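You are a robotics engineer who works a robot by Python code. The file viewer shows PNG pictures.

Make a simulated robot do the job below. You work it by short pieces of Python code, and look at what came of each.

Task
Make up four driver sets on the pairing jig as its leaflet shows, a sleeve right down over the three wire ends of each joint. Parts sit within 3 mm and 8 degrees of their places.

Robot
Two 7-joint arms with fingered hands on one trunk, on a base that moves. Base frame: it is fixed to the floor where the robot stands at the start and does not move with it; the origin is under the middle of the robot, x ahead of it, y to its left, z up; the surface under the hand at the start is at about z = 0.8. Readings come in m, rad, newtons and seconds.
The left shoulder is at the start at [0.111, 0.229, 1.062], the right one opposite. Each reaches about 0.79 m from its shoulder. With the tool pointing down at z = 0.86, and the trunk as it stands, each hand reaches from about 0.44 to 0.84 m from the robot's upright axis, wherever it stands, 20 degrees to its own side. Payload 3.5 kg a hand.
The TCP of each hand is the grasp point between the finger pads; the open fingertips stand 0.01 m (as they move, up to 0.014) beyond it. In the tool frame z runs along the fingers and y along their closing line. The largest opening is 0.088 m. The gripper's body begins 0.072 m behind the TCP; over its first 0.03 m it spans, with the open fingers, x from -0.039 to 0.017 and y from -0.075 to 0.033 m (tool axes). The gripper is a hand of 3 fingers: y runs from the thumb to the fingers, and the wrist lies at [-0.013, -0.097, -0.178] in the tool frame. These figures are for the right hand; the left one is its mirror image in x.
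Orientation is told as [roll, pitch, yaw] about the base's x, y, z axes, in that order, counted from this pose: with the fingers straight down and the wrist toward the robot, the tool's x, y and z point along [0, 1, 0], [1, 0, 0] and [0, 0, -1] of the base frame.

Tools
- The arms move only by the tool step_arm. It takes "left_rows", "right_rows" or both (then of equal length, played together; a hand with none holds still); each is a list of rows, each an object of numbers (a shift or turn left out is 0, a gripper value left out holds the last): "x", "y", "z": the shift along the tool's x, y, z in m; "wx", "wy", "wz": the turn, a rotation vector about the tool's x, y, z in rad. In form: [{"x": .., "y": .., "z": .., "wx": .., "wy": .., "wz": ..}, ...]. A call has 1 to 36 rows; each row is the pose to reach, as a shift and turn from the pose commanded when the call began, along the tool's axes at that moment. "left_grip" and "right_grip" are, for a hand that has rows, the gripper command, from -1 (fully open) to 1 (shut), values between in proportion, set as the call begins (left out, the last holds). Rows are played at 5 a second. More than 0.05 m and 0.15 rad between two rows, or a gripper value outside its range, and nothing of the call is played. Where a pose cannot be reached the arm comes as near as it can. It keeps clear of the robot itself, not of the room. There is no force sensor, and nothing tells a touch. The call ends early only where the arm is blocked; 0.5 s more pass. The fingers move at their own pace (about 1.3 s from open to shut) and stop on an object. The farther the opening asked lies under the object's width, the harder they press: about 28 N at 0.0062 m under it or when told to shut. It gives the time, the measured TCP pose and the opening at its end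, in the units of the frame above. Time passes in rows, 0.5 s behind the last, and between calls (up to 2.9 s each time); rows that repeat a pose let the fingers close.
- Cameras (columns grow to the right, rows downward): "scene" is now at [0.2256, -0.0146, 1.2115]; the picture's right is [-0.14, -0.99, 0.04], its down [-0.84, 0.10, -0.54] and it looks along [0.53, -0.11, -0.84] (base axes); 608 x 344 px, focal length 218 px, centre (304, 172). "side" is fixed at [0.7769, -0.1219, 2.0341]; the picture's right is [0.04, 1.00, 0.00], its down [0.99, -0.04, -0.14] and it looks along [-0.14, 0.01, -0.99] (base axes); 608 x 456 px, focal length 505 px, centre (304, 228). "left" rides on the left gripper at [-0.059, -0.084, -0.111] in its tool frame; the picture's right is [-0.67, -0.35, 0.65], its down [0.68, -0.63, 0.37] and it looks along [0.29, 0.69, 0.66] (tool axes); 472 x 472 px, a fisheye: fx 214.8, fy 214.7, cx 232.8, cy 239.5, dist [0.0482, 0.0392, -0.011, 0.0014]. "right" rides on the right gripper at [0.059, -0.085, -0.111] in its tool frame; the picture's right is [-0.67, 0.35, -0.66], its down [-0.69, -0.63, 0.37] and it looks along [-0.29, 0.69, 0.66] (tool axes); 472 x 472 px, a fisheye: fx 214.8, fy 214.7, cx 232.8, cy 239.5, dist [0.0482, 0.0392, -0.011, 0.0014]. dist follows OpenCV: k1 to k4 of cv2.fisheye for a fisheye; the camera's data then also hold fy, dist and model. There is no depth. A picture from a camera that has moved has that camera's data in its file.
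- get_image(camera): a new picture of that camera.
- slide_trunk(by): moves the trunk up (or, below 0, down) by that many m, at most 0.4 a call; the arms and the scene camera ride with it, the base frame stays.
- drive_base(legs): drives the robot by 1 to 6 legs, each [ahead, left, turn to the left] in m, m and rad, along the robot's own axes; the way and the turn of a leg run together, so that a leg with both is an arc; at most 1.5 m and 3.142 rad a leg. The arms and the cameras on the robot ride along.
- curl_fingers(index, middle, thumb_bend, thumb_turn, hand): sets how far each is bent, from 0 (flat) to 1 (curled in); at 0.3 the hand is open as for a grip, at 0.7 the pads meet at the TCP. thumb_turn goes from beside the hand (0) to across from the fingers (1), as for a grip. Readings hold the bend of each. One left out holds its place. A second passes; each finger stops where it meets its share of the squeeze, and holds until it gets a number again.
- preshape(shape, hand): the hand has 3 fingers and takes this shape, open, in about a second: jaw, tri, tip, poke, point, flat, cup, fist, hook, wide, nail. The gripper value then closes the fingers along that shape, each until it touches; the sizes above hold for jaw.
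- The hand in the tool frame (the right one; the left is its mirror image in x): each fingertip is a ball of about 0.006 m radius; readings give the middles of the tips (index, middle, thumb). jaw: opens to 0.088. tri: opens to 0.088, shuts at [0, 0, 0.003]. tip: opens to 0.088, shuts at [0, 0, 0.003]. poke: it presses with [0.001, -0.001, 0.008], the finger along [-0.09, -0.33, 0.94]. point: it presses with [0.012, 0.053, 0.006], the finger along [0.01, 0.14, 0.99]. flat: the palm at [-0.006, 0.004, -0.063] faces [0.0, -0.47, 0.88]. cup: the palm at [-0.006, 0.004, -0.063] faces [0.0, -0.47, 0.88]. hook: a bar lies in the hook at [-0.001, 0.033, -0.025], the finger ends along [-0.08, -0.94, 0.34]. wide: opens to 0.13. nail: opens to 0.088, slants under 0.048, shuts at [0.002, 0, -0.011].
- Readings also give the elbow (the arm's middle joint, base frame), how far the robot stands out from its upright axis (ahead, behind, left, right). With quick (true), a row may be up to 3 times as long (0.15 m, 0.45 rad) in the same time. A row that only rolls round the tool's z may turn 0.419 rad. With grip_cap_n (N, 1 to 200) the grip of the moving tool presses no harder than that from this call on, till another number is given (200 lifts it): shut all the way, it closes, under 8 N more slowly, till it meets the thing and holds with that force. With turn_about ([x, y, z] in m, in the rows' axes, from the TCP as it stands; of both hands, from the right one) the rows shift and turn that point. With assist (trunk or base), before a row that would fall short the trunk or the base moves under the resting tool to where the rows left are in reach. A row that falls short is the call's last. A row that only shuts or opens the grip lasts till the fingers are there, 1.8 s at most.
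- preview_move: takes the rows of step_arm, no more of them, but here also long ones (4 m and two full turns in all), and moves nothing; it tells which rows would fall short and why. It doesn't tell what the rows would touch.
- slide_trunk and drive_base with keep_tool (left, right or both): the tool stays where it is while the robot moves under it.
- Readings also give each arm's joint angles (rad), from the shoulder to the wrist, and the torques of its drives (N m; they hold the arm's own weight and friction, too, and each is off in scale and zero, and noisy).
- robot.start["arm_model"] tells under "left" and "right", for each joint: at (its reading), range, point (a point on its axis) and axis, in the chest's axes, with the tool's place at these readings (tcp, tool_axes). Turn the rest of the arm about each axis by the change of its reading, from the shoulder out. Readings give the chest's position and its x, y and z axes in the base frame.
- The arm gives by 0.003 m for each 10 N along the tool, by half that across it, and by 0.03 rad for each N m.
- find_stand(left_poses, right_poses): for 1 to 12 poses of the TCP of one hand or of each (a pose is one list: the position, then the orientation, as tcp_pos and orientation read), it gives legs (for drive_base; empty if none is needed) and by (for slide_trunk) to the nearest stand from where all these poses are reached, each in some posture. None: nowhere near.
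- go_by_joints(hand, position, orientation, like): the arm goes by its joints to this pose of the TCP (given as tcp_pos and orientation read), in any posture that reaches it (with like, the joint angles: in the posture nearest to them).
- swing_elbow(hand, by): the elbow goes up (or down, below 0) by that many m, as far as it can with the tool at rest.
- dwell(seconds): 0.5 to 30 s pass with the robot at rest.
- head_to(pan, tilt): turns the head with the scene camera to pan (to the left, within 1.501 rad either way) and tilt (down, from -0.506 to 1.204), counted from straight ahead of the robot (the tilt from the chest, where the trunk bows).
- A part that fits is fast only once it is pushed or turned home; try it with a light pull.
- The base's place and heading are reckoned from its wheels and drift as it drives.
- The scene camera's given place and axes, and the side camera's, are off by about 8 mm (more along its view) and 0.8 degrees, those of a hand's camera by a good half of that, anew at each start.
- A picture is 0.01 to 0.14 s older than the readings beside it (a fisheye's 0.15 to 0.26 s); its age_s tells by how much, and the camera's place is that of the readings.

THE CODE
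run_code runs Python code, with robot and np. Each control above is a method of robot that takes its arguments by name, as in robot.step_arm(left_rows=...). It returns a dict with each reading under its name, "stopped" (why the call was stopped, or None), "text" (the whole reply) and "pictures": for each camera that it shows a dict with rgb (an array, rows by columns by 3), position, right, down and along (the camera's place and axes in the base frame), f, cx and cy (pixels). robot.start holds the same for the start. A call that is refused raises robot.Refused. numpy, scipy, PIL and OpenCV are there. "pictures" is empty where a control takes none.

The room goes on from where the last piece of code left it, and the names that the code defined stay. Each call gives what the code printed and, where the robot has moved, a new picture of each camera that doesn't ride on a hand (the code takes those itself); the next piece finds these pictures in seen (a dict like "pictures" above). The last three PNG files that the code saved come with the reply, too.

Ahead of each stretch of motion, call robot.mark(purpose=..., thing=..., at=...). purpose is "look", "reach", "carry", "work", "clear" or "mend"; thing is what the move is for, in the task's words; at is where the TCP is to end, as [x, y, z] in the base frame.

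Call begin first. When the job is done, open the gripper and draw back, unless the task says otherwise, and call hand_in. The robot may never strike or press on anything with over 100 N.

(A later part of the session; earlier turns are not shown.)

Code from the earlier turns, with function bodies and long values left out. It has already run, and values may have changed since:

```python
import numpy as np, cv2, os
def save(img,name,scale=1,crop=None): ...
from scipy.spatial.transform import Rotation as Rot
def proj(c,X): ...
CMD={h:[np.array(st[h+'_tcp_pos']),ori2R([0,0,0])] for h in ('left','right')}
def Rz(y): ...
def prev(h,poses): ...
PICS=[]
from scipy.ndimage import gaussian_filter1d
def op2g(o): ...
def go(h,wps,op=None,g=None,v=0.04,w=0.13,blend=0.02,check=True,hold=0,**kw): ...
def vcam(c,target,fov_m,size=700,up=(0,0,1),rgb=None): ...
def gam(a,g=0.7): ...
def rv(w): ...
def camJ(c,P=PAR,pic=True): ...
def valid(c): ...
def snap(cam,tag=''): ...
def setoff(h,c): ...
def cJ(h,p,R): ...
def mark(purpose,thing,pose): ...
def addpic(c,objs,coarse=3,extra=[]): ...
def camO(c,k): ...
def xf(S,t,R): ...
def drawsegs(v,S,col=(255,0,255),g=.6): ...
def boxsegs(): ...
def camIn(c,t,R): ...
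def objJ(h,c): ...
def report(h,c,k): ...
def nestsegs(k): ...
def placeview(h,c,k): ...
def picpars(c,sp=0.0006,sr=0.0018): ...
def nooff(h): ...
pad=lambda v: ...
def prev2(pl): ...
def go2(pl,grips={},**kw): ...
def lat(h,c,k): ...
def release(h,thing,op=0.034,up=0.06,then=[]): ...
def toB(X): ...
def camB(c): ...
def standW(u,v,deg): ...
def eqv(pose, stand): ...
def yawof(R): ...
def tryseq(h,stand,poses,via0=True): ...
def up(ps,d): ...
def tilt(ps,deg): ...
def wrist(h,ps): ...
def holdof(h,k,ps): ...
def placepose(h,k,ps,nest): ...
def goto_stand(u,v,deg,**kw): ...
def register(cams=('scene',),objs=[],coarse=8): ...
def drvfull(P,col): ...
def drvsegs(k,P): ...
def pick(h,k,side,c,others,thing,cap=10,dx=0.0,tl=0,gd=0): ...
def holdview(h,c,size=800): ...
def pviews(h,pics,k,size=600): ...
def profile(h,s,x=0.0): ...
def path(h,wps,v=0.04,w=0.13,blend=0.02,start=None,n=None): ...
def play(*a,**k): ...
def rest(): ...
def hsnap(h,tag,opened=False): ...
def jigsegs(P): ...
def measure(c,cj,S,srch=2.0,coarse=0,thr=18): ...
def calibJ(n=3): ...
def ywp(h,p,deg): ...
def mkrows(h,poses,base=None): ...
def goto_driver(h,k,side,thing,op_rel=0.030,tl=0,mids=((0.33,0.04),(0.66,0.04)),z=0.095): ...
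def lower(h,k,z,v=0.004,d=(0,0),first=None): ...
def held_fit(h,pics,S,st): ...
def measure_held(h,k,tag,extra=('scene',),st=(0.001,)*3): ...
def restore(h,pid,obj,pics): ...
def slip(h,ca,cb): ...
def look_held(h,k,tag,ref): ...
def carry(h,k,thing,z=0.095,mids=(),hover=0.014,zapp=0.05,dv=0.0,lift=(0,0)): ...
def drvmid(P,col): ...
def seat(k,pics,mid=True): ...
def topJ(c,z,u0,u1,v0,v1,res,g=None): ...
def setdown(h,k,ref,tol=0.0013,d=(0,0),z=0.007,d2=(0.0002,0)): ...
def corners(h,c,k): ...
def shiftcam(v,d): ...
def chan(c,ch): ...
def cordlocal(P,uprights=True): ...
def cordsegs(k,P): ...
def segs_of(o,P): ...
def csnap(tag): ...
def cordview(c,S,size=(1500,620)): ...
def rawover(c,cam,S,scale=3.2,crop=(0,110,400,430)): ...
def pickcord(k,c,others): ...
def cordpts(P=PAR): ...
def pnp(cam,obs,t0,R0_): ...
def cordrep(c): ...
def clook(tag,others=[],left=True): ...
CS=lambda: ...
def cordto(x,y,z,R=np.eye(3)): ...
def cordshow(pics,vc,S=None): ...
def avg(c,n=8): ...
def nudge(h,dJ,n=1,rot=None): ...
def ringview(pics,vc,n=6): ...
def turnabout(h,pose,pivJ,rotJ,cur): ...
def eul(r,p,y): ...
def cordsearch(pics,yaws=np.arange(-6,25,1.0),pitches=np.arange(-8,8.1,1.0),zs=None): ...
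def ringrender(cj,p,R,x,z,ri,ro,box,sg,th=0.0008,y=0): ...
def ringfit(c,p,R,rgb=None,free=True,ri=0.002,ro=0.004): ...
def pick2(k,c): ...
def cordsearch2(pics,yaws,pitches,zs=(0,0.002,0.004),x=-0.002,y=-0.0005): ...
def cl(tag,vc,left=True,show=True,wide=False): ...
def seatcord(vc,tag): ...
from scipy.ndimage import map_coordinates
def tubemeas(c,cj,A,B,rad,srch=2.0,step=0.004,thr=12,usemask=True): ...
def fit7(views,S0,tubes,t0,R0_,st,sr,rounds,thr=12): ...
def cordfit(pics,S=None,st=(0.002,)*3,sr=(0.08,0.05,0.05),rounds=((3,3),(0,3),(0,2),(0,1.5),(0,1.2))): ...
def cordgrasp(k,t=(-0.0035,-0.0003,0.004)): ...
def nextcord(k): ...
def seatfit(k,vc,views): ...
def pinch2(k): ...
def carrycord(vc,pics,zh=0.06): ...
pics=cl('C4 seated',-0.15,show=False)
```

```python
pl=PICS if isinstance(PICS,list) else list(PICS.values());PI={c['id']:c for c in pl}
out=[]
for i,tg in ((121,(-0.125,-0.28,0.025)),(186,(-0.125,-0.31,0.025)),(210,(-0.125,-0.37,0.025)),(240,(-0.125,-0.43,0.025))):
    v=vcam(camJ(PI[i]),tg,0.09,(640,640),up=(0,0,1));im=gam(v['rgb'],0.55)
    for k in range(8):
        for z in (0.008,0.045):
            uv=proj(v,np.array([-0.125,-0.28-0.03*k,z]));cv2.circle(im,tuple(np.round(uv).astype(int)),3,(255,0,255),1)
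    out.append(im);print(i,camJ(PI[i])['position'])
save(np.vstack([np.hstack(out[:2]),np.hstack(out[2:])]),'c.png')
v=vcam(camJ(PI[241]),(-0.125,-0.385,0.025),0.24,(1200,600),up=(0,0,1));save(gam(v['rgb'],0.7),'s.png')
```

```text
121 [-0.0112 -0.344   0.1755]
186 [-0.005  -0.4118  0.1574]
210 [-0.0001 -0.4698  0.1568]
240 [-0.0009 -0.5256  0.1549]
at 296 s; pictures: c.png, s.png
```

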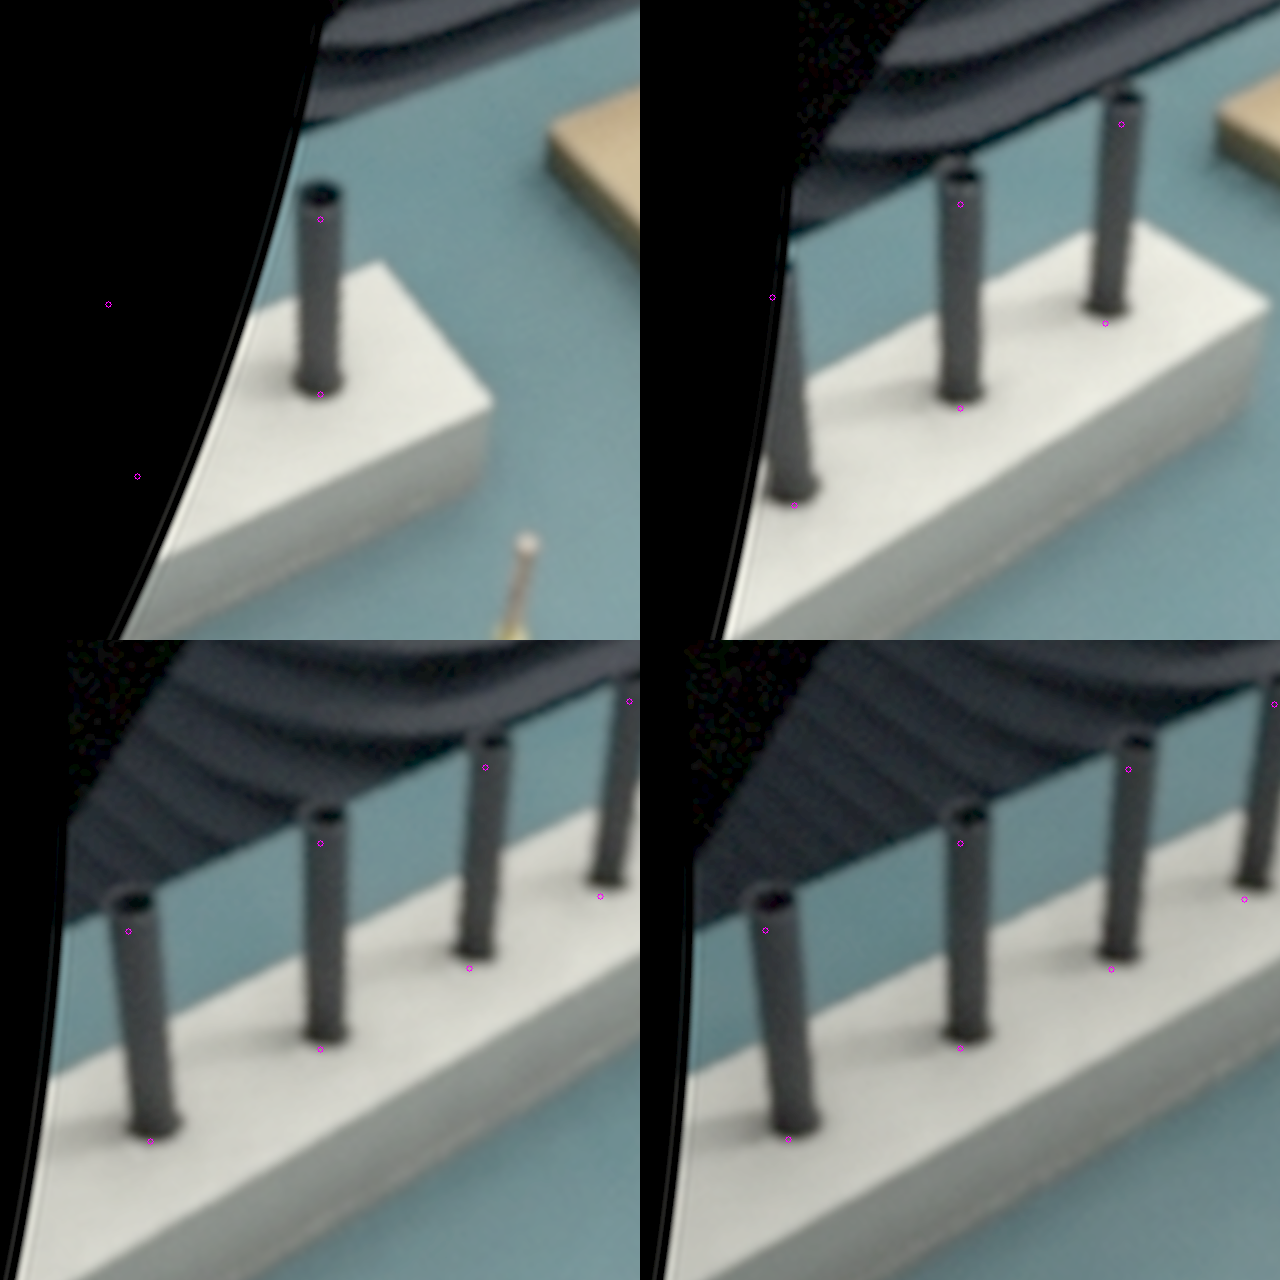

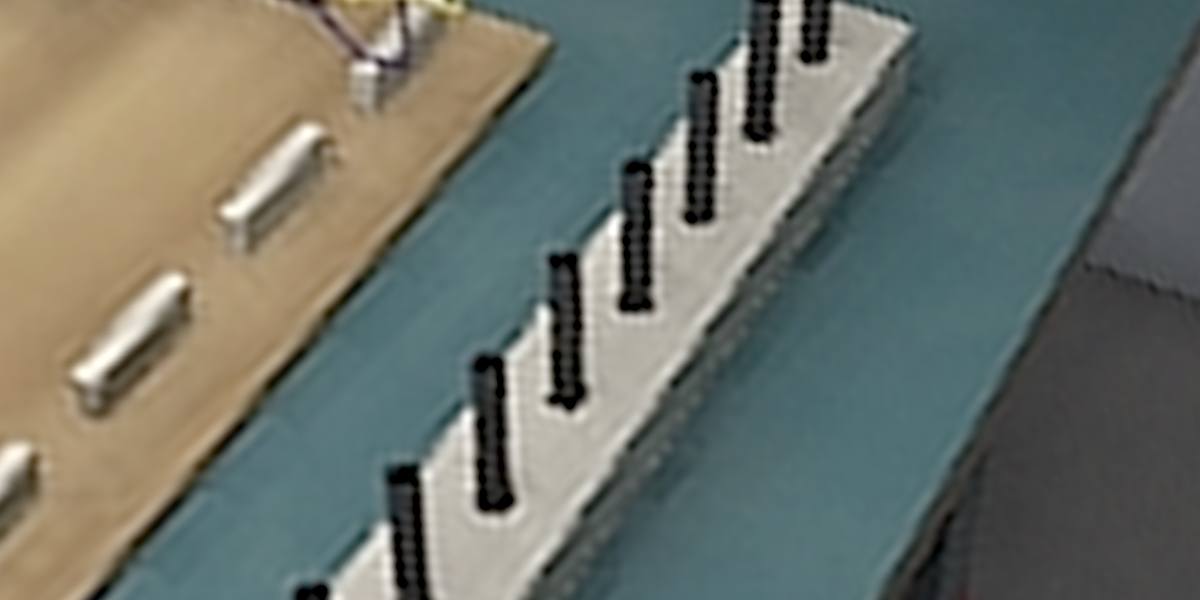

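```python
SL={}
ids=[121,186,189,190,210,213,214,240,243,244]
sc=[PI[i] for i in (122,187,211,241)]
def sleevefit(k,views,p0=None):
    p0=np.array([-0.125,-0.28-0.03*k,0.012]) if p0 is None else p0
    return fit7([(c,camJ(c)) for c in views],None,[(np.array([0,0,0.005]),np.array([0,0,0.033]),0.0031,None)],p0,np.eye(3),(0.003,0.003,1e-5),(0.01,0.01,1e-5),((0,2.5),(0,2),(0,1.5)))
for k in range(8):
    X=np.array([-0.125,-0.28-0.03*k,0.03]);vs=[]
    for i in ids:
        cj=camJ(PI[i]);uv=proj(cj,X)
        if uv.min()>12 and np.hypot(*(uv-236))<235: vs.append(PI[i])
    t,R=sleevefit(k,vs+sc[2:]);SL[k]=t;print(k,len(vs),np.round(t*1000,1),np.round(Rot.from_matrix(R).as_rotvec()*1000))
out=[]
for i,k in ((121,0),(186,1),(210,3),(240,5)):
    X=SL[k]+[0,0,0.019];v=vcam(camJ(PI[i]),X,0.016,(320,960),up=(0,0,1));im=gam(v['rgb'],0.5)
    for z in range(6,56,2):
        uv=proj(v,np.array([SL[k][0],SL[k][1],z/1000]));y=int(uv[1]);cv2.line(im,(0,y),(30,y),(255,255,0));cv2.putText(im,str(z),(32,y+4),0,0.4,(255,255,0))
    for z in (0.0115,0.0495):
        for r in (0.0031,0.0025):
            a=np.linspace(0,2*np.pi,24);P=np.array([SL[k][0],SL[k][1],z])+r*np.stack([np.cos(a),np.sin(a),0*a],1)
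            for u in proj(v,P): cv2.circle(im,tuple(np.round(u).astype(int)),1,(255,0,255),-1)
    out.append(im)
save(np.hstack(out),'c.png')
```

```text
Traceback (most recent call last):
  File "code149", line 6, in sleevefit
    return fit7([(c,camJ(c)) for c in views],None,[(np.array([0,0,0.005]),np.array([0,0,0.033]),0.0031,None)],p0,np.eye(3),(0.003,0.003,1e-5),(0.01,0.01,1e-5),((0,2.5),(0,2),(0,1.5)))
  File "code134", line 30, in fit7
    r=rr(x);Jm=np.array([(rr(x+1e-5*e)-r)/1e-5 for e in np.eye(6)]).T
  File "code134", line 26, in rr
    t,R=pose(x);S=xf(S0,t,R);o=[resid(cj,S,m) for (c,cj),m in zip(views,M) if m is not None]
                  ~~^^^^^^^^
  File "code24", line 54, in xf
    def xf(S,t,R): return [(R@a+t,R@b+t,kd,ch) for a,b,kd,ch in S]
                                                                ^
TypeError: 'NoneType' object is not iterable
at 296 s; pictures: none, as the robot has not moved
```

```python
def sleevefit(k,views,p0=None):
    p0=np.array([-0.125,-0.28-0.03*k,0.012]) if p0 is None else p0
    return fit7([(c,camJ(c)) for c in views],[],[(np.array([0,0,0.005]),np.array([0,0,0.033]),0.0031,None)],p0,np.eye(3),(0.003,0.003,1e-5),(0.01,0.01,1e-5),((0,2.5),(0,2),(0,1.5)))
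for k in range(8):
    X=np.array([-0.125,-0.28-0.03*k,0.03]);vs=[]
    for i in ids:
        cj=camJ(PI[i]);uv=proj(cj,X)
        if uv.min()>12 and np.hypot(*(uv-236))<235: vs.append(PI[i])
    t,R=sleevefit(k,vs+sc[2:]);SL[k]=t;print(k,len(vs),np.round(t*1000,1),np.round(Rot.from_matrix(R).as_rotvec()*1000))
out=[]
for i,k in ((121,0),(186,1),(210,3),(240,5)):
    X=SL[k]+[0,0,0.019];v=vcam(camJ(PI[i]),X,0.016,(320,960),up=(0,0,1));im=gam(v['rgb'],0.5)
    for z in range(6,56,2):
        uv=proj(v,np.array([SL[k][0],SL[k][1],z/1000]));y=int(uv[1]);cv2.line(im,(0,y),(30,y),(255,255,0));cv2.putText(im,str(z),(32,y+4),0,0.4,(255,255,0))
    for z in (0.0115,0.0495):
        for r in (0.0031,0.0025):
            a=np.linspace(0,2*np.pi,24);P=np.array([SL[k][0],SL[k][1],z])+r*np.stack([np.cos(a),np.sin(a),0*a],1)
            for u in proj(v,P): cv2.circle(im,tuple(np.round(u).astype(int)),1,(255,0,255),-1)
    out.append(im)
save(np.hstack(out),'c.png')
```

```text
fit7 n 73 [7, 7, 6, 7, 6, 5, 7, 7, 7, 7, 7] med 0.24 dx [ 1.97 -2.01 -0.   -0.2   1.72 -0.  ] sig [0.32 0.43 0.01 8.71 7.52 0.01]
0 9 [-123. -282.   12.] [-0.  2. -0.]
fit7 n 50 [6, 6, 5, 5, 6, 5, 5, 6, 6] med 0.06 dx [ 1.98 -1.55 -0.   -0.03  0.7   0.  ] sig [0.34 0.43 0.01 8.71 8.06 0.01]
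1 7 [-123.  -311.6   12. ] [-0.  1.  0.]
fit7 n 50 [7, 6, 6, 7, 5, 5, 7, 7] med 0.15 dx [ 1.21 -0.25 -0.   -0.75  0.42  0.  ] sig [0.48 0.57 0.01 8.73 8.18 0.01]
2 6 [-123.8 -340.2   12. ] [-1.  0.  0.]
fit7 n 32 [6, 6, 4, 4, 6, 6] med 0.42 dx [-0.07  1.43 -0.    2.95 -4.44 -0.  ] sig [0.45 0.51 0.01 8.87 8.66 0.01]
3 4 [-125.1 -368.6   12. ] [ 3. -4. -0.]
fit7 n 31 [7, 5, 5, 7, 7] med 0.06 dx [-2.54  4.26 -0.    0.08 -2.09  0.  ] sig [0.49 0.55 0.01 9.01 8.64 0.01]
4 3 [-127.5 -395.7   12. ] [ 0. -2.  0.]
fit7 n 26 [6, 4, 4, 6, 6] med 0.04 dx [-1.77  2.84 -0.    0.09 -1.38 -0.  ] sig [0.41 0.37 0.01 8.77 8.91 0.01]
5 3 [-126.8 -427.2   12. ] [ 0. -1. -0.]
fit7 n 14 [7, 7] med 0.0 dx [-0.47 -0.2  -0.    0.08 -0.19 -0.  ] sig [1.19 2.77 0.01 9.89 9.37 0.01]
6 0 [-125.5 -460.2   12. ] [ 0. -0. -0.]
fit7 n 12 [6, 6] med 0.01 dx [-0.46 -0.18 -0.   -0.05  0.13 -0.  ] sig [1.12 2.8  0.01 9.92 9.44 0.01]
7 0 [-125.5 -490.2   12. ] [-0.  0. -0.]
at 296 s; pictures: c.png
```

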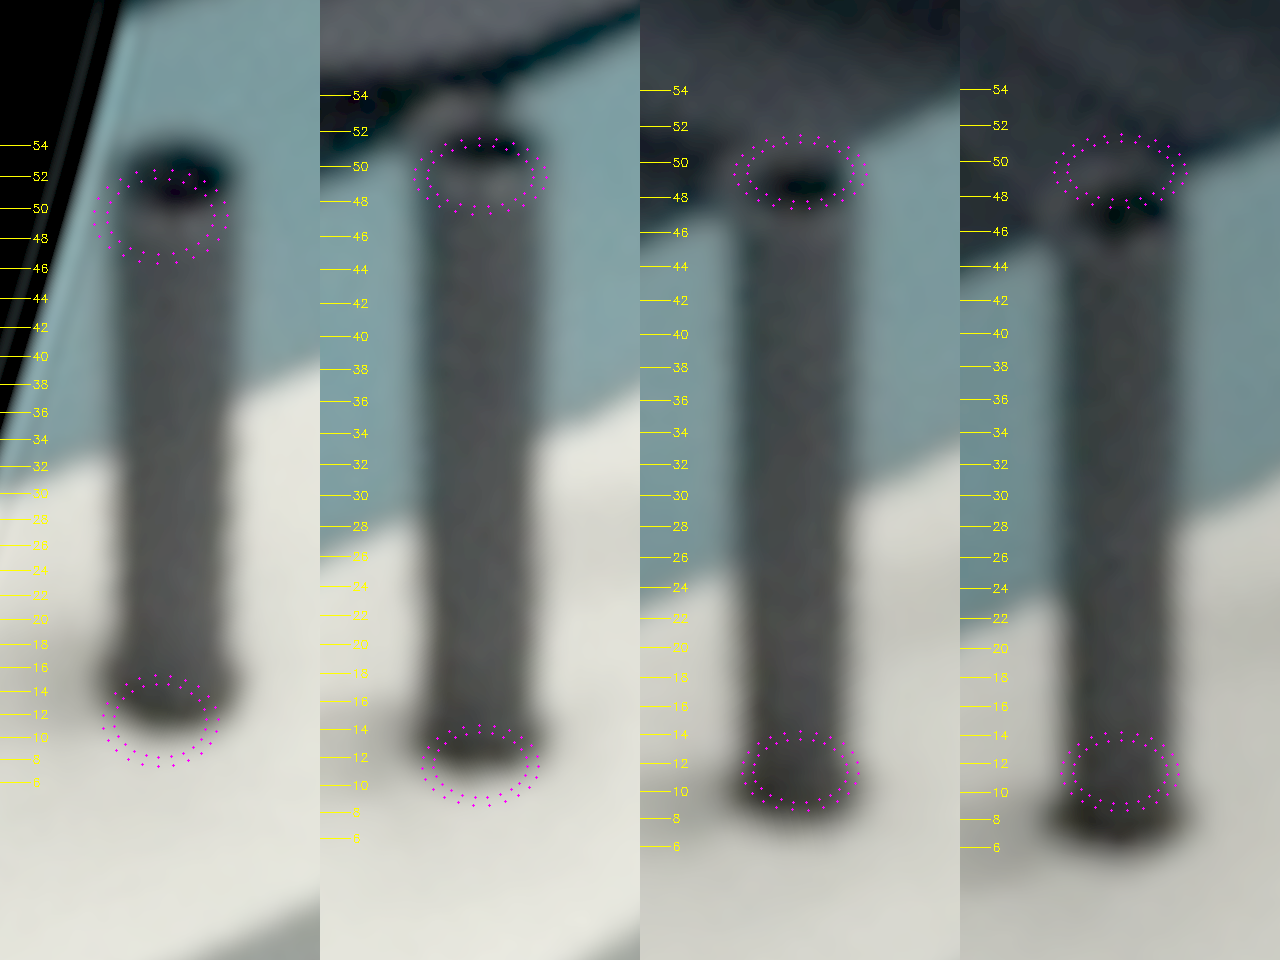

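```python
RS=Rz(np.radians(35));RL=Rz(np.radians(-90))
for k in range(8): SL[k]=np.array([-0.125,-0.28-0.03*k,0.0115])
U=nudge('right',[0,0,0.05]);Hs=cJ('right',SL[0]+[0,0,0.062]-RS@np.array([-0.002,0,0]),RS)
Lp=cJ('left',[0.04,0.02,0.07],RL)
pr=path('right',[U,cJ('right',[-0.06,-0.23,0.09],Rz(np.radians(55))),Hs],v=0.03,w=0.1)
plf=path('left',[cJ('left',[0.035,0.1,0.1],Rz(np.radians(-85))),Lp],v=0.035,w=0.1)
print(len(pr),len(plf));print(prev('right',pr));print(prev('left',plf))
```

```text
13 12
right hand would fall short: row 13 (row 13: joint 4 at its end (1 is at the shoulder); short by 0.007 m and 0.035 rad; another posture of the arm reaches the last pose; with assist the robot looks for a place from which the rows are in reach)
right fingertips at the last pose, as now bent (base frame): [[0.535, -0.467, 0.88], [0.546, -0.476, 0.88], [0.529, -0.48, 0.881]]
every row is in reach
left fingertips at the last pose, as now bent (base frame): [[0.631, -0.174, 0.877], [0.645, -0.17, 0.877], [0.627, -0.131, 0.878]]
at 296 s; pictures: scene, side
```

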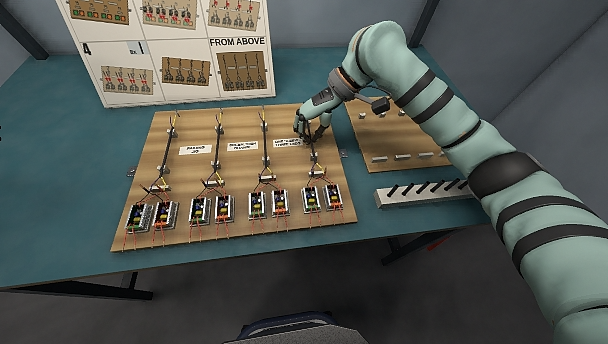

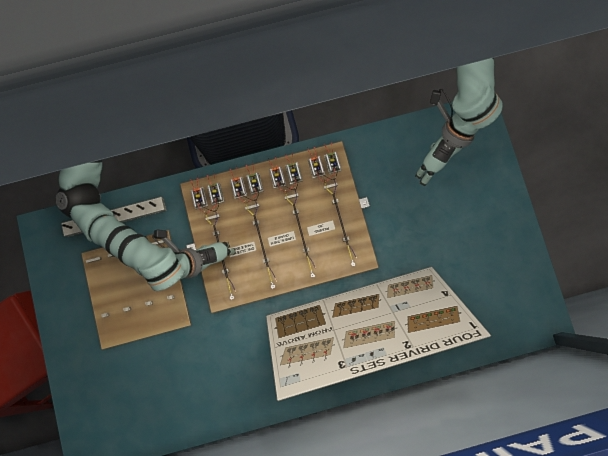

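```python
JV=[-0.162,-0.138,-0.062,-0.038,0.038,0.062,0.138,0.162]
def cyc(k,yr,yj):
    Rr,Rj_=Rz(np.radians(yr)),Rz(np.radians(yj));s=SL[k];j=np.array([-0.070,JV[k],0])
    return [cJ('right',s*[1,1,0]+[0,0,0.075],Rr),cJ('right',s*[1,1,0]+[0,0,0.04],Rr),cJ('right',s*[1,1,0]+[0,0,0.085],Rr),cJ('right',[-0.09,-0.22,0.105],Rz(np.radians((yr+yj)/2))),cJ('right',j+[0,0,0.10],Rj_),cJ('right',j+[0,0,0.04],Rj_),cJ('right',j+[0,0,0.10],Rj_)]
for yr,yj in ((45,35),(50,35),(55,40)):
    for ks in ((0,1,2),(3,4,5),(6,7)):
        print(yr,yj,ks,prev('right',[U]+sum([cyc(k,yr,yj) for k in ks],[])).split('\n')[0][:260])
print(robot.start['arm_model']['right'] if False else [(j['range']) for j in robot.start['arm_model']['right']['joints']] if 'joints' in robot.start['arm_model']['right'] else robot.start['arm_model']['right'].keys())
```

```text
45 35 (0, 1, 2) every row is in reach
45 35 (3, 4, 5) every row is in reach
45 35 (6, 7) every row is in reach
50 35 (0, 1, 2) every row is in reach
50 35 (3, 4, 5) every row is in reach
50 35 (6, 7) every row is in reach
55 40 (0, 1, 2) every row is in reach
55 40 (3, 4, 5) every row is in reach
55 40 (6, 7) every row is in reach
dict_keys(['at', 'range', 'point', 'axis', 'slides', 'tcp', 'tool_axes'])
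at 296 s; pictures: scene, side
```

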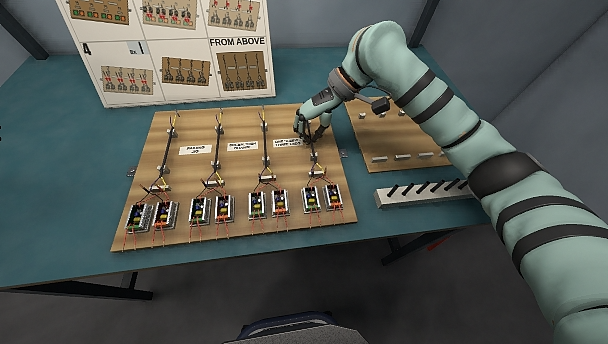

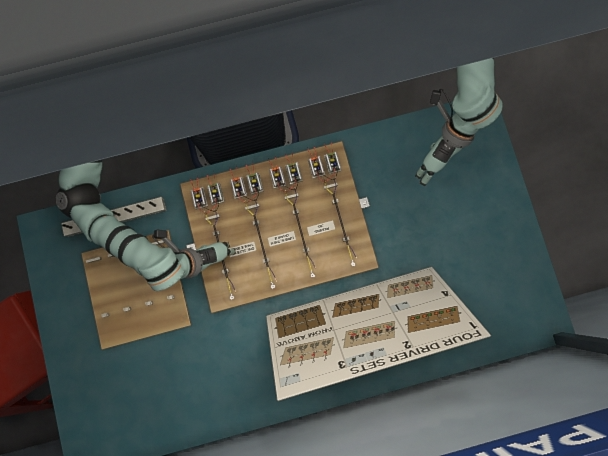

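```python
RS=Rz(np.radians(50))
mark('clear','cord',U)
play({'right':[tuple(CMD['right'])]*2},{'right':op2g(0.024)})
Hs=cJ('right',SL[0]+[0,0,0.058]-RS@np.array([-0.002,0,0]),RS)
pr=path('right',[U,cJ('right',[-0.06,-0.23,0.085],Rz(np.radians(62))),Hs],v=0.03,w=0.1,n=14)
plf=path('left',[cJ('left',[0.035,0.1,0.1],Rz(np.radians(-85))),Lp],v=0.035,w=0.1,n=14)
mark('reach','sleeve',cJ('right',SL[0]+[0,0,0.028],RS))
go2({'right':pr,'left':plf})
c=hsnap('right','S0 hover');addpic(c,['jig'],3);setoff('right',c)
l=hsnap('left','post 4');addpic(l,['jig'],3);s=snap('scene','S0 hover');addpic(s,['jig'],2)
save(gam(c['rgb'],.7),'r.png',2.4);save(gam(l['rgb'],.8),'l.png',2.4)
```

```text
right t 297.4 tcp [ 0.6553 -0.3185  0.8279] ori [ 0.089 -0.014  1.779] err mm [ 1.2 -1.9  1. ] rot mrad [ 3.  3. -3.] open 0.0258
right t 301.3 tcp [ 0.5346 -0.4763  0.8784] ori [-0.003  0.002  1.092] err mm [ 2.5 -2.4 -0.5] rot mrad [2. 1. 0.] open 0.0259
left t 301.3 tcp [ 0.6306 -0.1519  0.8795] ori [-0.005  0.003 -1.351] err mm [-0.6 -3.1 -0.7] rot mrad [2. 6. 3.] open 0.0294
264 S0 hover {'jig': (151, 0.18)} [-0.86  0.4   0.42 -1.41  0.   -0.65]
offset mm [-1.5  2.5 -0.3] mrad [-1.5 -1.1  0.1]
265 post 4 {'jig': (183, 0.1)} [-0.34  0.28  0.81  0.64 -0.14  1.4 ]
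266 S0 hover {'jig': (213, 0.07)} [-0.21  0.13  0.16 -0.19 -0.    0.32]
at 302 s; pictures: scene, side, r.png, l.png
```

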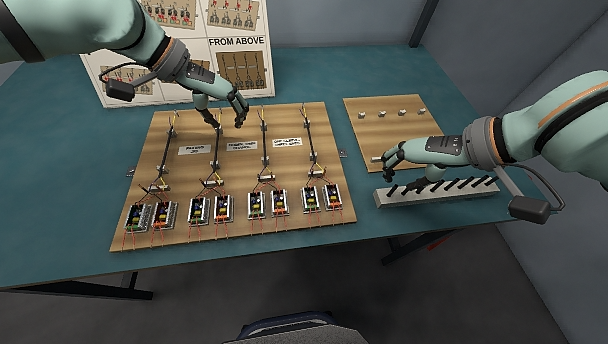

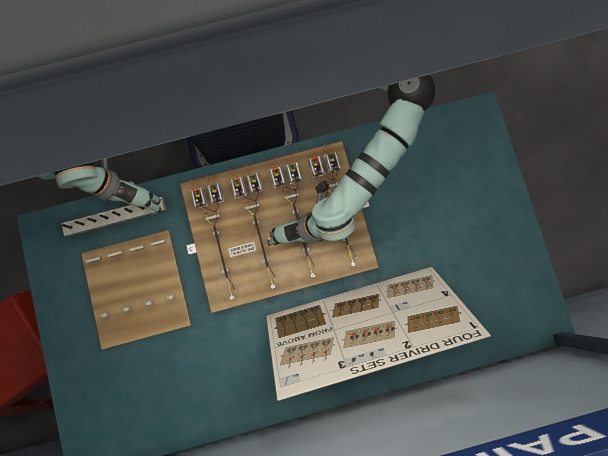

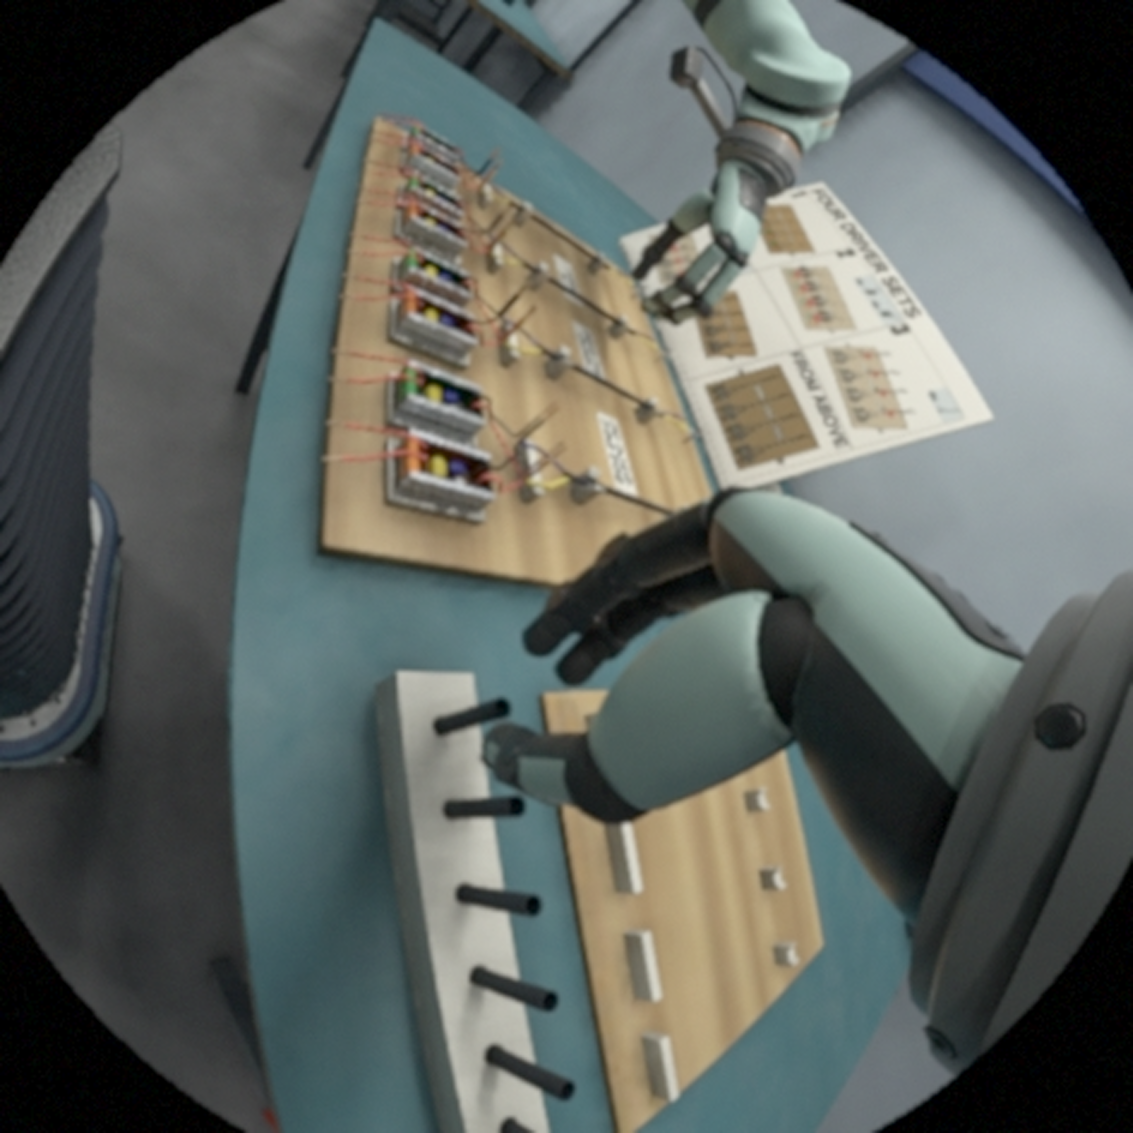

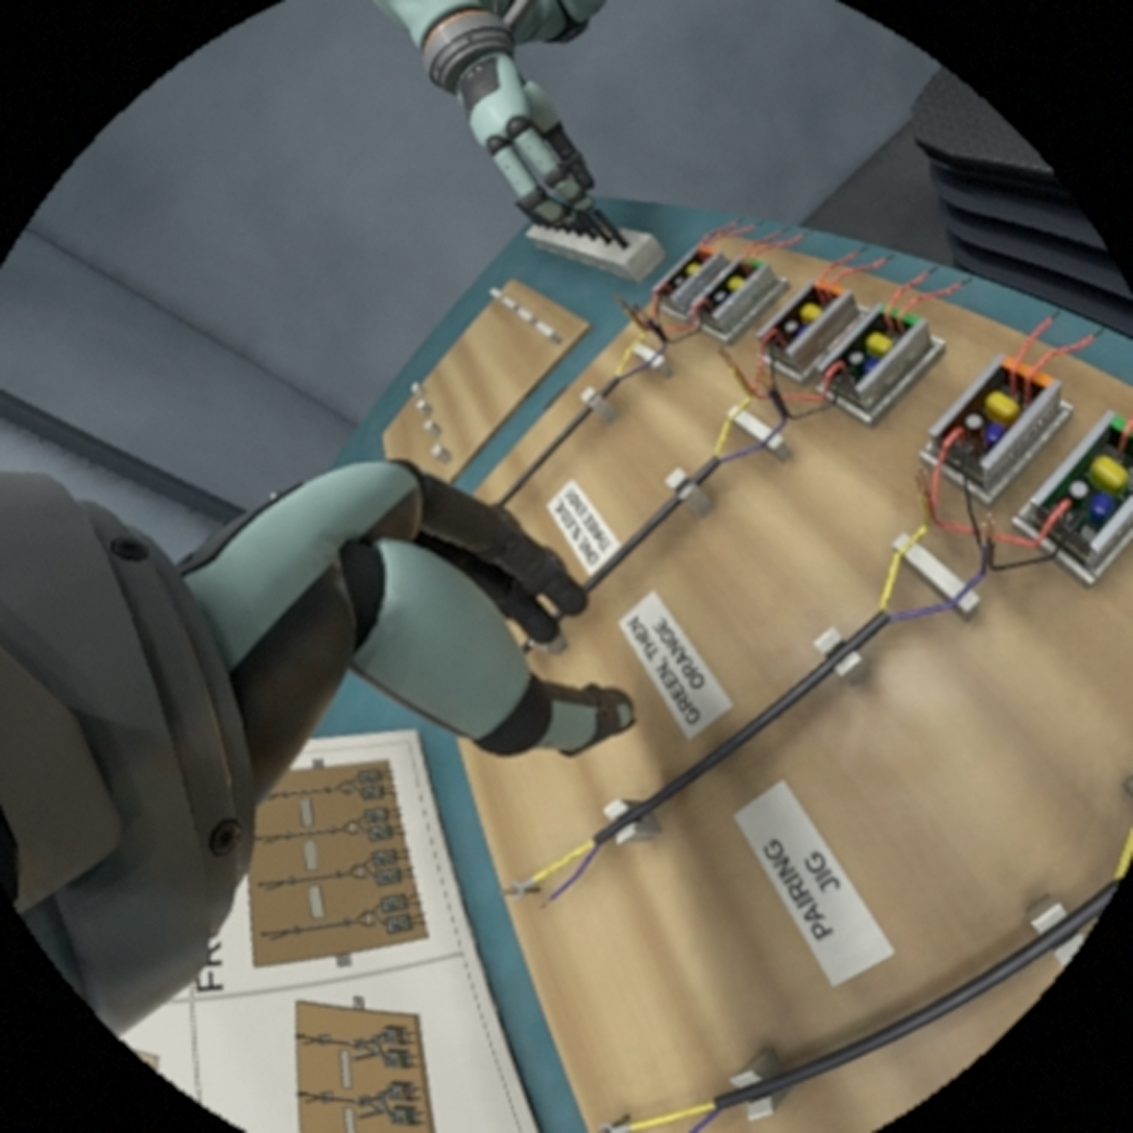

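```python
seatfit(4,-0.15,[s,l]);seatfit(3,-0.05,[s,l]);seatfit(2,0.05,[s,l])
for k in range(6):
    X=np.array([-0.125,-0.28-0.03*k,0.03]);vs=[c,PI[241]]
    for i in (121,186,210,240):
        cj=camJ(PI[i]);uv=proj(cj,X)
        if uv.min()>12 and np.hypot(*(uv-236))<225: vs.append(PI[i])
    t,R=sleevefit(k,vs);print(k,len(vs),np.round(t*1000,1),np.round(Rot.from_matrix(R).as_rotvec()*1000));SL[k]=np.r_[t[:2],0.0115]
A=avg(c,8);out=[]
for k in (0,1,2,3):
    X=SL[k]+[0,0,0.019];v=vcam(camJ(c),X,0.016,(320,960),up=(0,0,1),rgb=A);im=gam(np.clip(v['rgb'],0,255).astype(np.uint8),0.5)
    for z in range(6,56,2):
        uv=proj(v,np.array([SL[k][0],SL[k][1],z/1000]));y=int(uv[1]);cv2.line(im,(0,y),(30,y),(255,255,0));cv2.putText(im,str(z),(32,y+4),0,0.4,(255,255,0))
    for z,r in ((0.0115,0.0037),(0.0495,0.003)):
            a=np.linspace(0,2*np.pi,24);P=np.array([SL[k][0],SL[k][1],z])+r*np.stack([np.cos(a),np.sin(a),0*a],1)
            for u in proj(v,P): cv2.circle(im,tuple(np.round(u).astype(int)),1,(255,0,255),-1)
    out.append(im)
save(np.hstack(out),'c.png')
v=vcam(camJ(PI[241]),(0.22,0.25,0.05),0.2,(1100,900),up=(0,0,1));save(gam(v['rgb'],0.9),'s.png')
```

```text
fit7 n 57 [20, 18] med 0.05 dx [  0.49  -0.87  -0.53 -14.72   3.03  -1.27] sig [ 0.56  0.21  0.23 20.48  4.27  4.08]
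4 [  29.5 -150.9   13.8] [-0.84  0.17 -0.07]
fit7 n 58 [20, 14] med 0.05 dx [  0.12  -0.18   0.31 -19.42  -1.76  -2.37] sig [ 0.39  0.17  0.24 17.9   4.4   3.34]
3 [ 29.7 -49.9  14.3] [-1.31 -0.06 -0.05]
fit7 n 83 [20, 20] med 0.06 dx [  0.15  -0.08  -0.13 -25.4    2.06  -1.39] sig [ 0.23  0.08  0.23 21.14  3.54  1.23]
2 [29.7 49.8 14.1] [-2.07  0.21 -0.35]
fit7 n 31 [3, 7, 7, 7, 7] med 0.3 dx [ 0.25  0.18 -0.    2.78  0.24  0.  ] sig [0.23 0.22 0.01 9.13 8.68 0.01]
0 5 [-124.8 -279.8   12. ] [3. 0. 0.]
fit7 n 28 [7, 7, 7, 7] med 0.01 dx [ 0.8   0.07 -0.   -0.24  0.55  0.  ] sig [0.25 0.21 0.01 8.13 8.84 0.01]
1 4 [-124.2 -309.9   12. ] [-0.  1.  0.]
fit7 n 28 [7, 7, 7, 7] med 0.07 dx [ 1.42 -0.56 -0.    0.09  0.33  0.  ] sig [0.31 0.27 0.01 8.28 8.79 0.01]
2 4 [-123.6 -340.6   12. ] [0. 0. 0.]
fit7 n 28 [7, 7, 7, 7] med 0.59 dx [ 1.16 -0.47 -0.    0.27 -0.09 -0.  ] sig [0.48 0.44 0.01 8.54 8.76 0.01]
3 4 [-123.8 -370.5   12. ] [ 0. -0. -0.]
fit7 n 18 [6, 6, 6] med 0.62 dx [-1.61  2.02 -0.   -0.26 -0.39 -0.  ] sig [0.69 0.77 0.01 9.19 8.98 0.01]
4 3 [-126.6 -398.    12. ] [-0. -0. -0.]
fit7 n 14 [0, 7, 7] med 0.01 dx [-1.66  2.61 -0.   -1.29 -0.03 -0.  ] sig [0.51 0.47 0.01 9.01 9.18 0.01]
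5 3 [-126.7 -427.4   12. ] [-1. -0. -0.]
frame diff 5.24337
at 302 s; pictures: c.png, s.png
```

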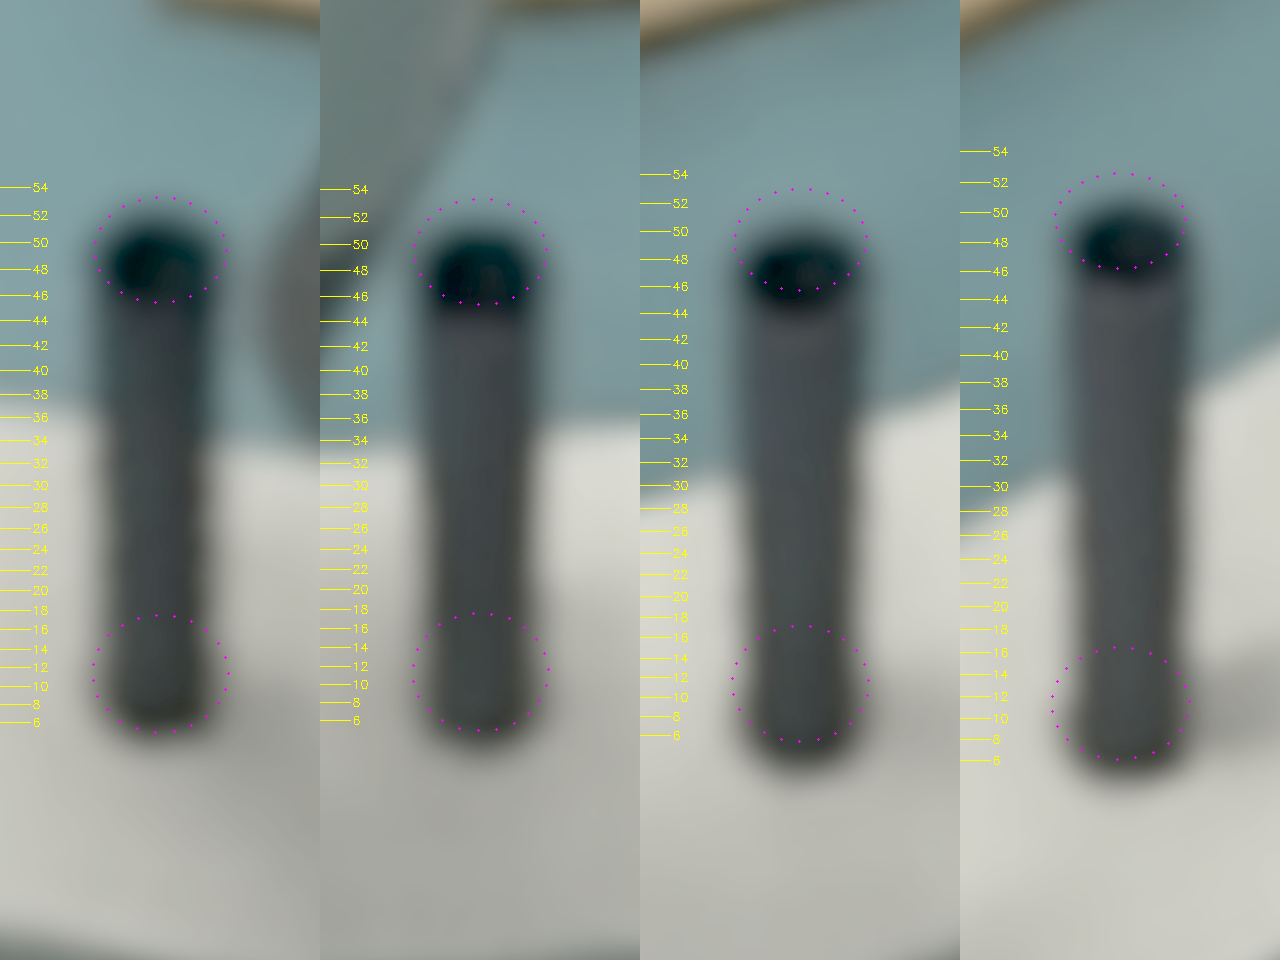

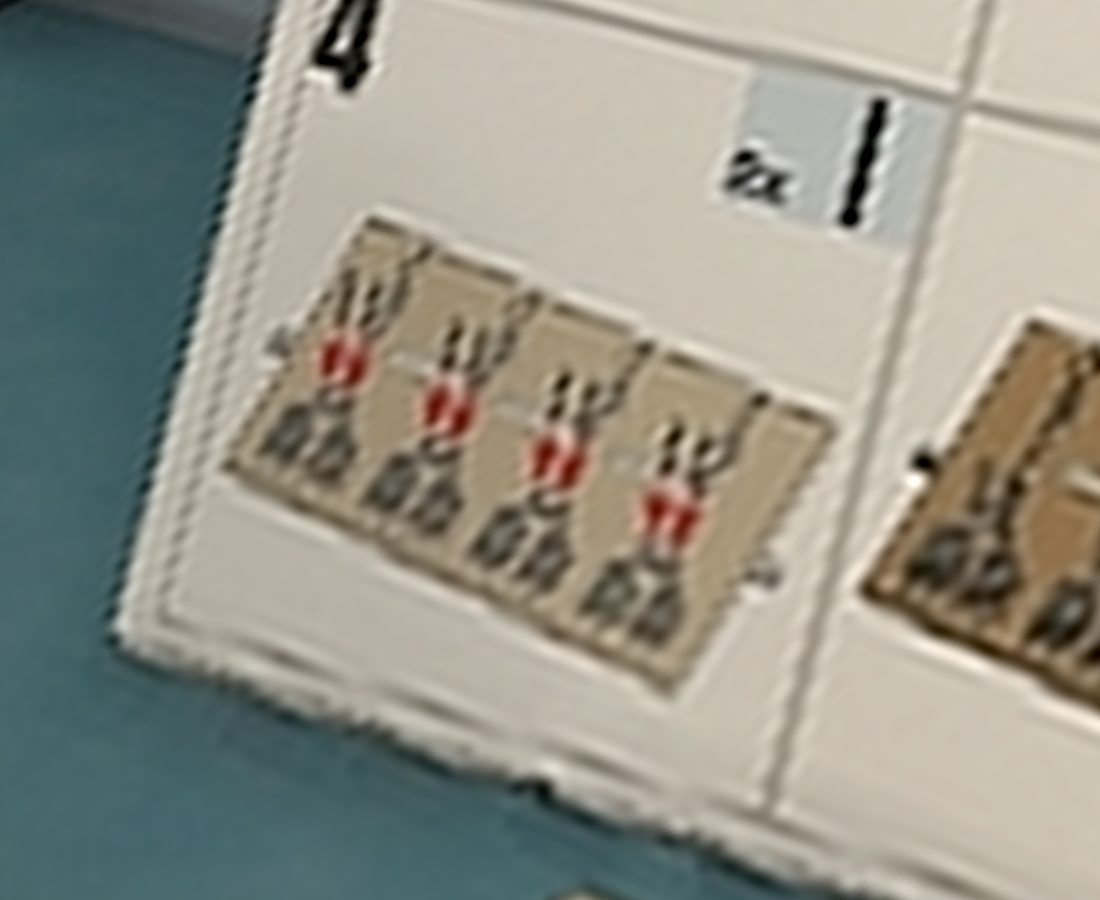

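```python
SP=dict(r0=0.0029,r1=0.0036,h=0.003,L=0.038)
def sloutline(cam,t,R,zmin=0,zmax=None,top=True,P=SP):
    ax=R[:,2];d=cam['position']-(t+ax*0.01);e=np.cross(ax,d);e/=np.linalg.norm(e);f=np.cross(e,ax);X=[];Tg=[];kind=[]
    for z in np.arange(0.006,P['L']-0.002,0.002):
        if z<zmin or (zmax and z>zmax): continue
        for s in (1,-1): X.append(t+ax*z+s*e*P['r0']);Tg.append(t+ax*z);kind.append(0)
    if zmin<=0:
        for ph in np.linspace(0.1,np.pi-0.1,9): X.append(t+P['r1']*(np.cos(ph)*e+np.sin(ph)*f));Tg.append(t);kind.append(1)
    if top and not zmax:
        for ph in np.linspace(0.5,np.pi-0.5,5): X.append(t+ax*P['L']+P['r0']*(np.cos(ph)*e-np.sin(ph)*f));Tg.append(t+ax*P['L']);kind.append(2)
    X=np.array(X);Tg=np.array(Tg);kind=np.array(kind);U=proj(cam,X)
    tang=np.where((kind==0)[:,None],ax,np.cross(ax,X-Tg)/0.003);T=proj(cam,X+tang*1e-4)-U;N=np.stack([-T[:,1],T[:,0]],1);N/=np.linalg.norm(N,axis=1)[:,None]
    N*=np.sign(((U-proj(cam,Tg))*N).sum(1))[:,None];return X,U,N,kind
def edgemeas(c,U,N,srch,thr=6):
    if '_G' not in c: c['_G']=c.get('avg',c['rgb']).astype(np.float32)@np.array([.4,.4,.2],np.float32)
    G=c['_G'];xs=np.arange(-srch-1.5,srch+1.51,0.25);P=U[:,None]+xs[None,:,None]*N[:,None]
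    pr=map_coordinates(G,[P[...,1]-.5,P[...,0]-.5],order=1,mode='nearest');g=np.gradient(gaussian_filter1d(pr,1.6,axis=1),0.25,axis=1)
    W=np.where(np.abs(xs)<=srch,g,-1e3);j=np.clip(W.argmax(1),1,len(xs)-2);r=np.arange(len(j));y0,y1,y2=g[r,j-1],g[r,j],g[r,j+1]
    x=xs[j]+0.125*(y0-y2)/np.minimum(y0-2*y1+y2,-1e-6);ins=pr[r,np.clip(j-6,0,None)]
    m=valid(c);Ui=np.clip(np.round(U+x[:,None]*N-.5).astype(int),0,[m.shape[1]-1,m.shape[0]-1])
    ok=(y1>thr)&(y1>=y0)&(y1>=y2)&(m[Ui[:,1],Ui[:,0]]>0)&(ins<c.get('dark',95))
    return ok,U+x[:,None]*N,y1
def slfit(views,t0,R0_,st,sr,rounds=(3,2,1.3,1.0),piv=0.0,verbose=True,free=()):
    """views: (picture,camera,opts); pose turns about the point piv up the axis"""
    nv=len(views);x=np.zeros(5+nv+len(free));sg=np.r_[st,sr,[0.25]*nv,[0.001]*len(free)]
    def pose(x):
        R=R0_@rv(np.r_[x[3:5],0]);pv=np.array([0,0,piv]);return t0+R0_@(pv+x[:3])-R@pv,R
    def PP(x): return dict(SP,**{k:SP[k]+x[5+nv+i] for i,k in enumerate(free)})
    for srch in rounds:
        M=[]
        for c,cam,o in views:
            X,U,N,kd=sloutline(cam,*pose(x),P=dict(PP(x),L=PP(x)['L']),**o);ok,Um,st_=edgemeas(c,U,N,srch*(0.6 if c['cam']=='scene' else 1));M.append((ok,Um,N,kd,st_))
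        def rr(x):
            out=[]
            for i,((c,cam,o),(ok,Um,N,kd,_)) in enumerate(zip(views,M)):
                U=sloutline(cam,*pose(x),P=PP(x),**o)[1]
                if len(U)!=len(ok): U=U[:len(ok)] if len(U)>len(ok) else np.vstack([U,Um[len(U):]])
                out.append((((U-Um)*N).sum(1)+x[5+i])[ok])
            return np.concatenate(out)
        w0=np.concatenate([np.minimum(1,m[4][m[0]]/20) for m in M])
        for it in range(4):
            r=rr(x);Jm=np.array([(rr(x+1e-6*e)-r)/1e-6 for e in np.eye(len(x))]).T
            sc=max(0.2,1.2*np.median(np.abs(r)));w=w0/(1+(r/sc/1.5)**2)/0.3**2*0.6
            H=Jm.T@(Jm*w[:,None])+np.diag(1/sg**2);x=x-np.linalg.solve(H,Jm.T@(w*r)+x/sg**2)
    C=np.linalg.inv(H);Jp=np.array([(pose(x+1e-6*e)[0]-pose(x)[0])/1e-6 for e in np.eye(len(x))]).T
    if verbose: print('slfit n',[[int((m[0]&(m[3]==k)).sum()) for k in range(3)] for m in M],'med',round(float(np.median(np.abs(r))),2),'dx',np.round(x[:5]*1000,1),'bias',np.round(x[5:5+nv],2),'sig mouth',np.round(np.sqrt(np.diag(Jp@C@Jp.T))*1000,2),{k:round(PP(x)[k]*1000,2) for k in free})
    return pose(x)
def sldraw(c,cam,t,R,tg=None,fov=0.03,size=(400,700),up=(0,0,1),extra=[],g=0.6):
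    v=vcam(cam,t+R[:,2]*0.012 if tg is None else tg,fov,size,up=up,rgb=c.get('avg'));im=gam(np.clip(v['rgb'],0,255).astype(np.uint8),g);im=np.ascontiguousarray(im)
    X=sloutline(cam,t,R)[0]
    for u in proj(v,X): cv2.circle(im,tuple(np.round(u).astype(int)),1,(255,0,255),-1)
    for x in extra: cv2.circle(im,tuple(np.round(proj(v,np.array(x))).astype(int)),2,(0,255,0),1)
    return im
c['avg']=A;ims=[]
for k,ii in ((0,(121,186)),(1,(186,210)),(2,(210,)),(3,(210,240))):
    vs=[(c,camJ(c),{})]+[(PI[i],camJ(PI[i]),dict(top=i==121)) for i in ii]
    t,R=slfit(vs,np.array([-0.125,-0.28-0.03*k,0.0107]),np.eye(3),(0.002,0.002,0.002),(0.003,0.003),free=('r0','r1','L'));print(k,np.round(t*1000,1))
    if k<2: ims+=[sldraw(x,cam,t,R,tg=t+[0,0,0.019],fov=0.018,size=(320,800)) for x,cam,o in vs[:2]]
save(np.hstack(ims),'c.png')
```

```text
slfit n [[23, 8, 4], [31, 9, 3], [32, 9, 0]] med 0.23 dx [-0.2  0.2 -0.1 -0.3  0.7] bias [ 0.04  0.09 -0.03] sig mouth [0.1  0.07 0.49] {'r0': np.float64(3.1), 'r1': np.float64(4.36), 'L': np.float64(38.99)}
0 [-125.2 -279.8   10.6]
slfit n [[32, 9, 2], [32, 9, 0], [32, 8, 0]] med 0.31 dx [ 0.3  0.1  0.1 -0.2  1.2] bias [ 0.13  0.1  -0.08] sig mouth [0.11 0.08 0.28] {'r0': np.float64(3.04), 'r1': np.float64(3.84), 'L': np.float64(38.7)}
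1 [-124.7 -309.9   10.8]
slfit n [[32, 9, 5], [32, 0, 0]] med 0.07 dx [ 1.7 -0.8 -3.1 -0.1  0.6] bias [ 0.12 -0.12] sig mouth [0.18 0.12 0.58] {'r0': np.float64(3.14), 'r1': np.float64(3.68), 'L': np.float64(38.3)}
2 [-123.3 -340.8    7.6]
slfit n [[5, 8, 4], [30, 9, 0], [30, 9, 0]] med 0.14 dx [0.6 0.6 0.4 0.1 0.3] bias [ 0.03 -0.01 -0.13] sig mouth [0.14 0.13 0.26] {'r0': np.float64(3.11), 'r1': np.float64(3.39), 'L': np.float64(38.0)}
3 [-124.4 -369.4   11.1]
at 302 s; pictures: c.png
```

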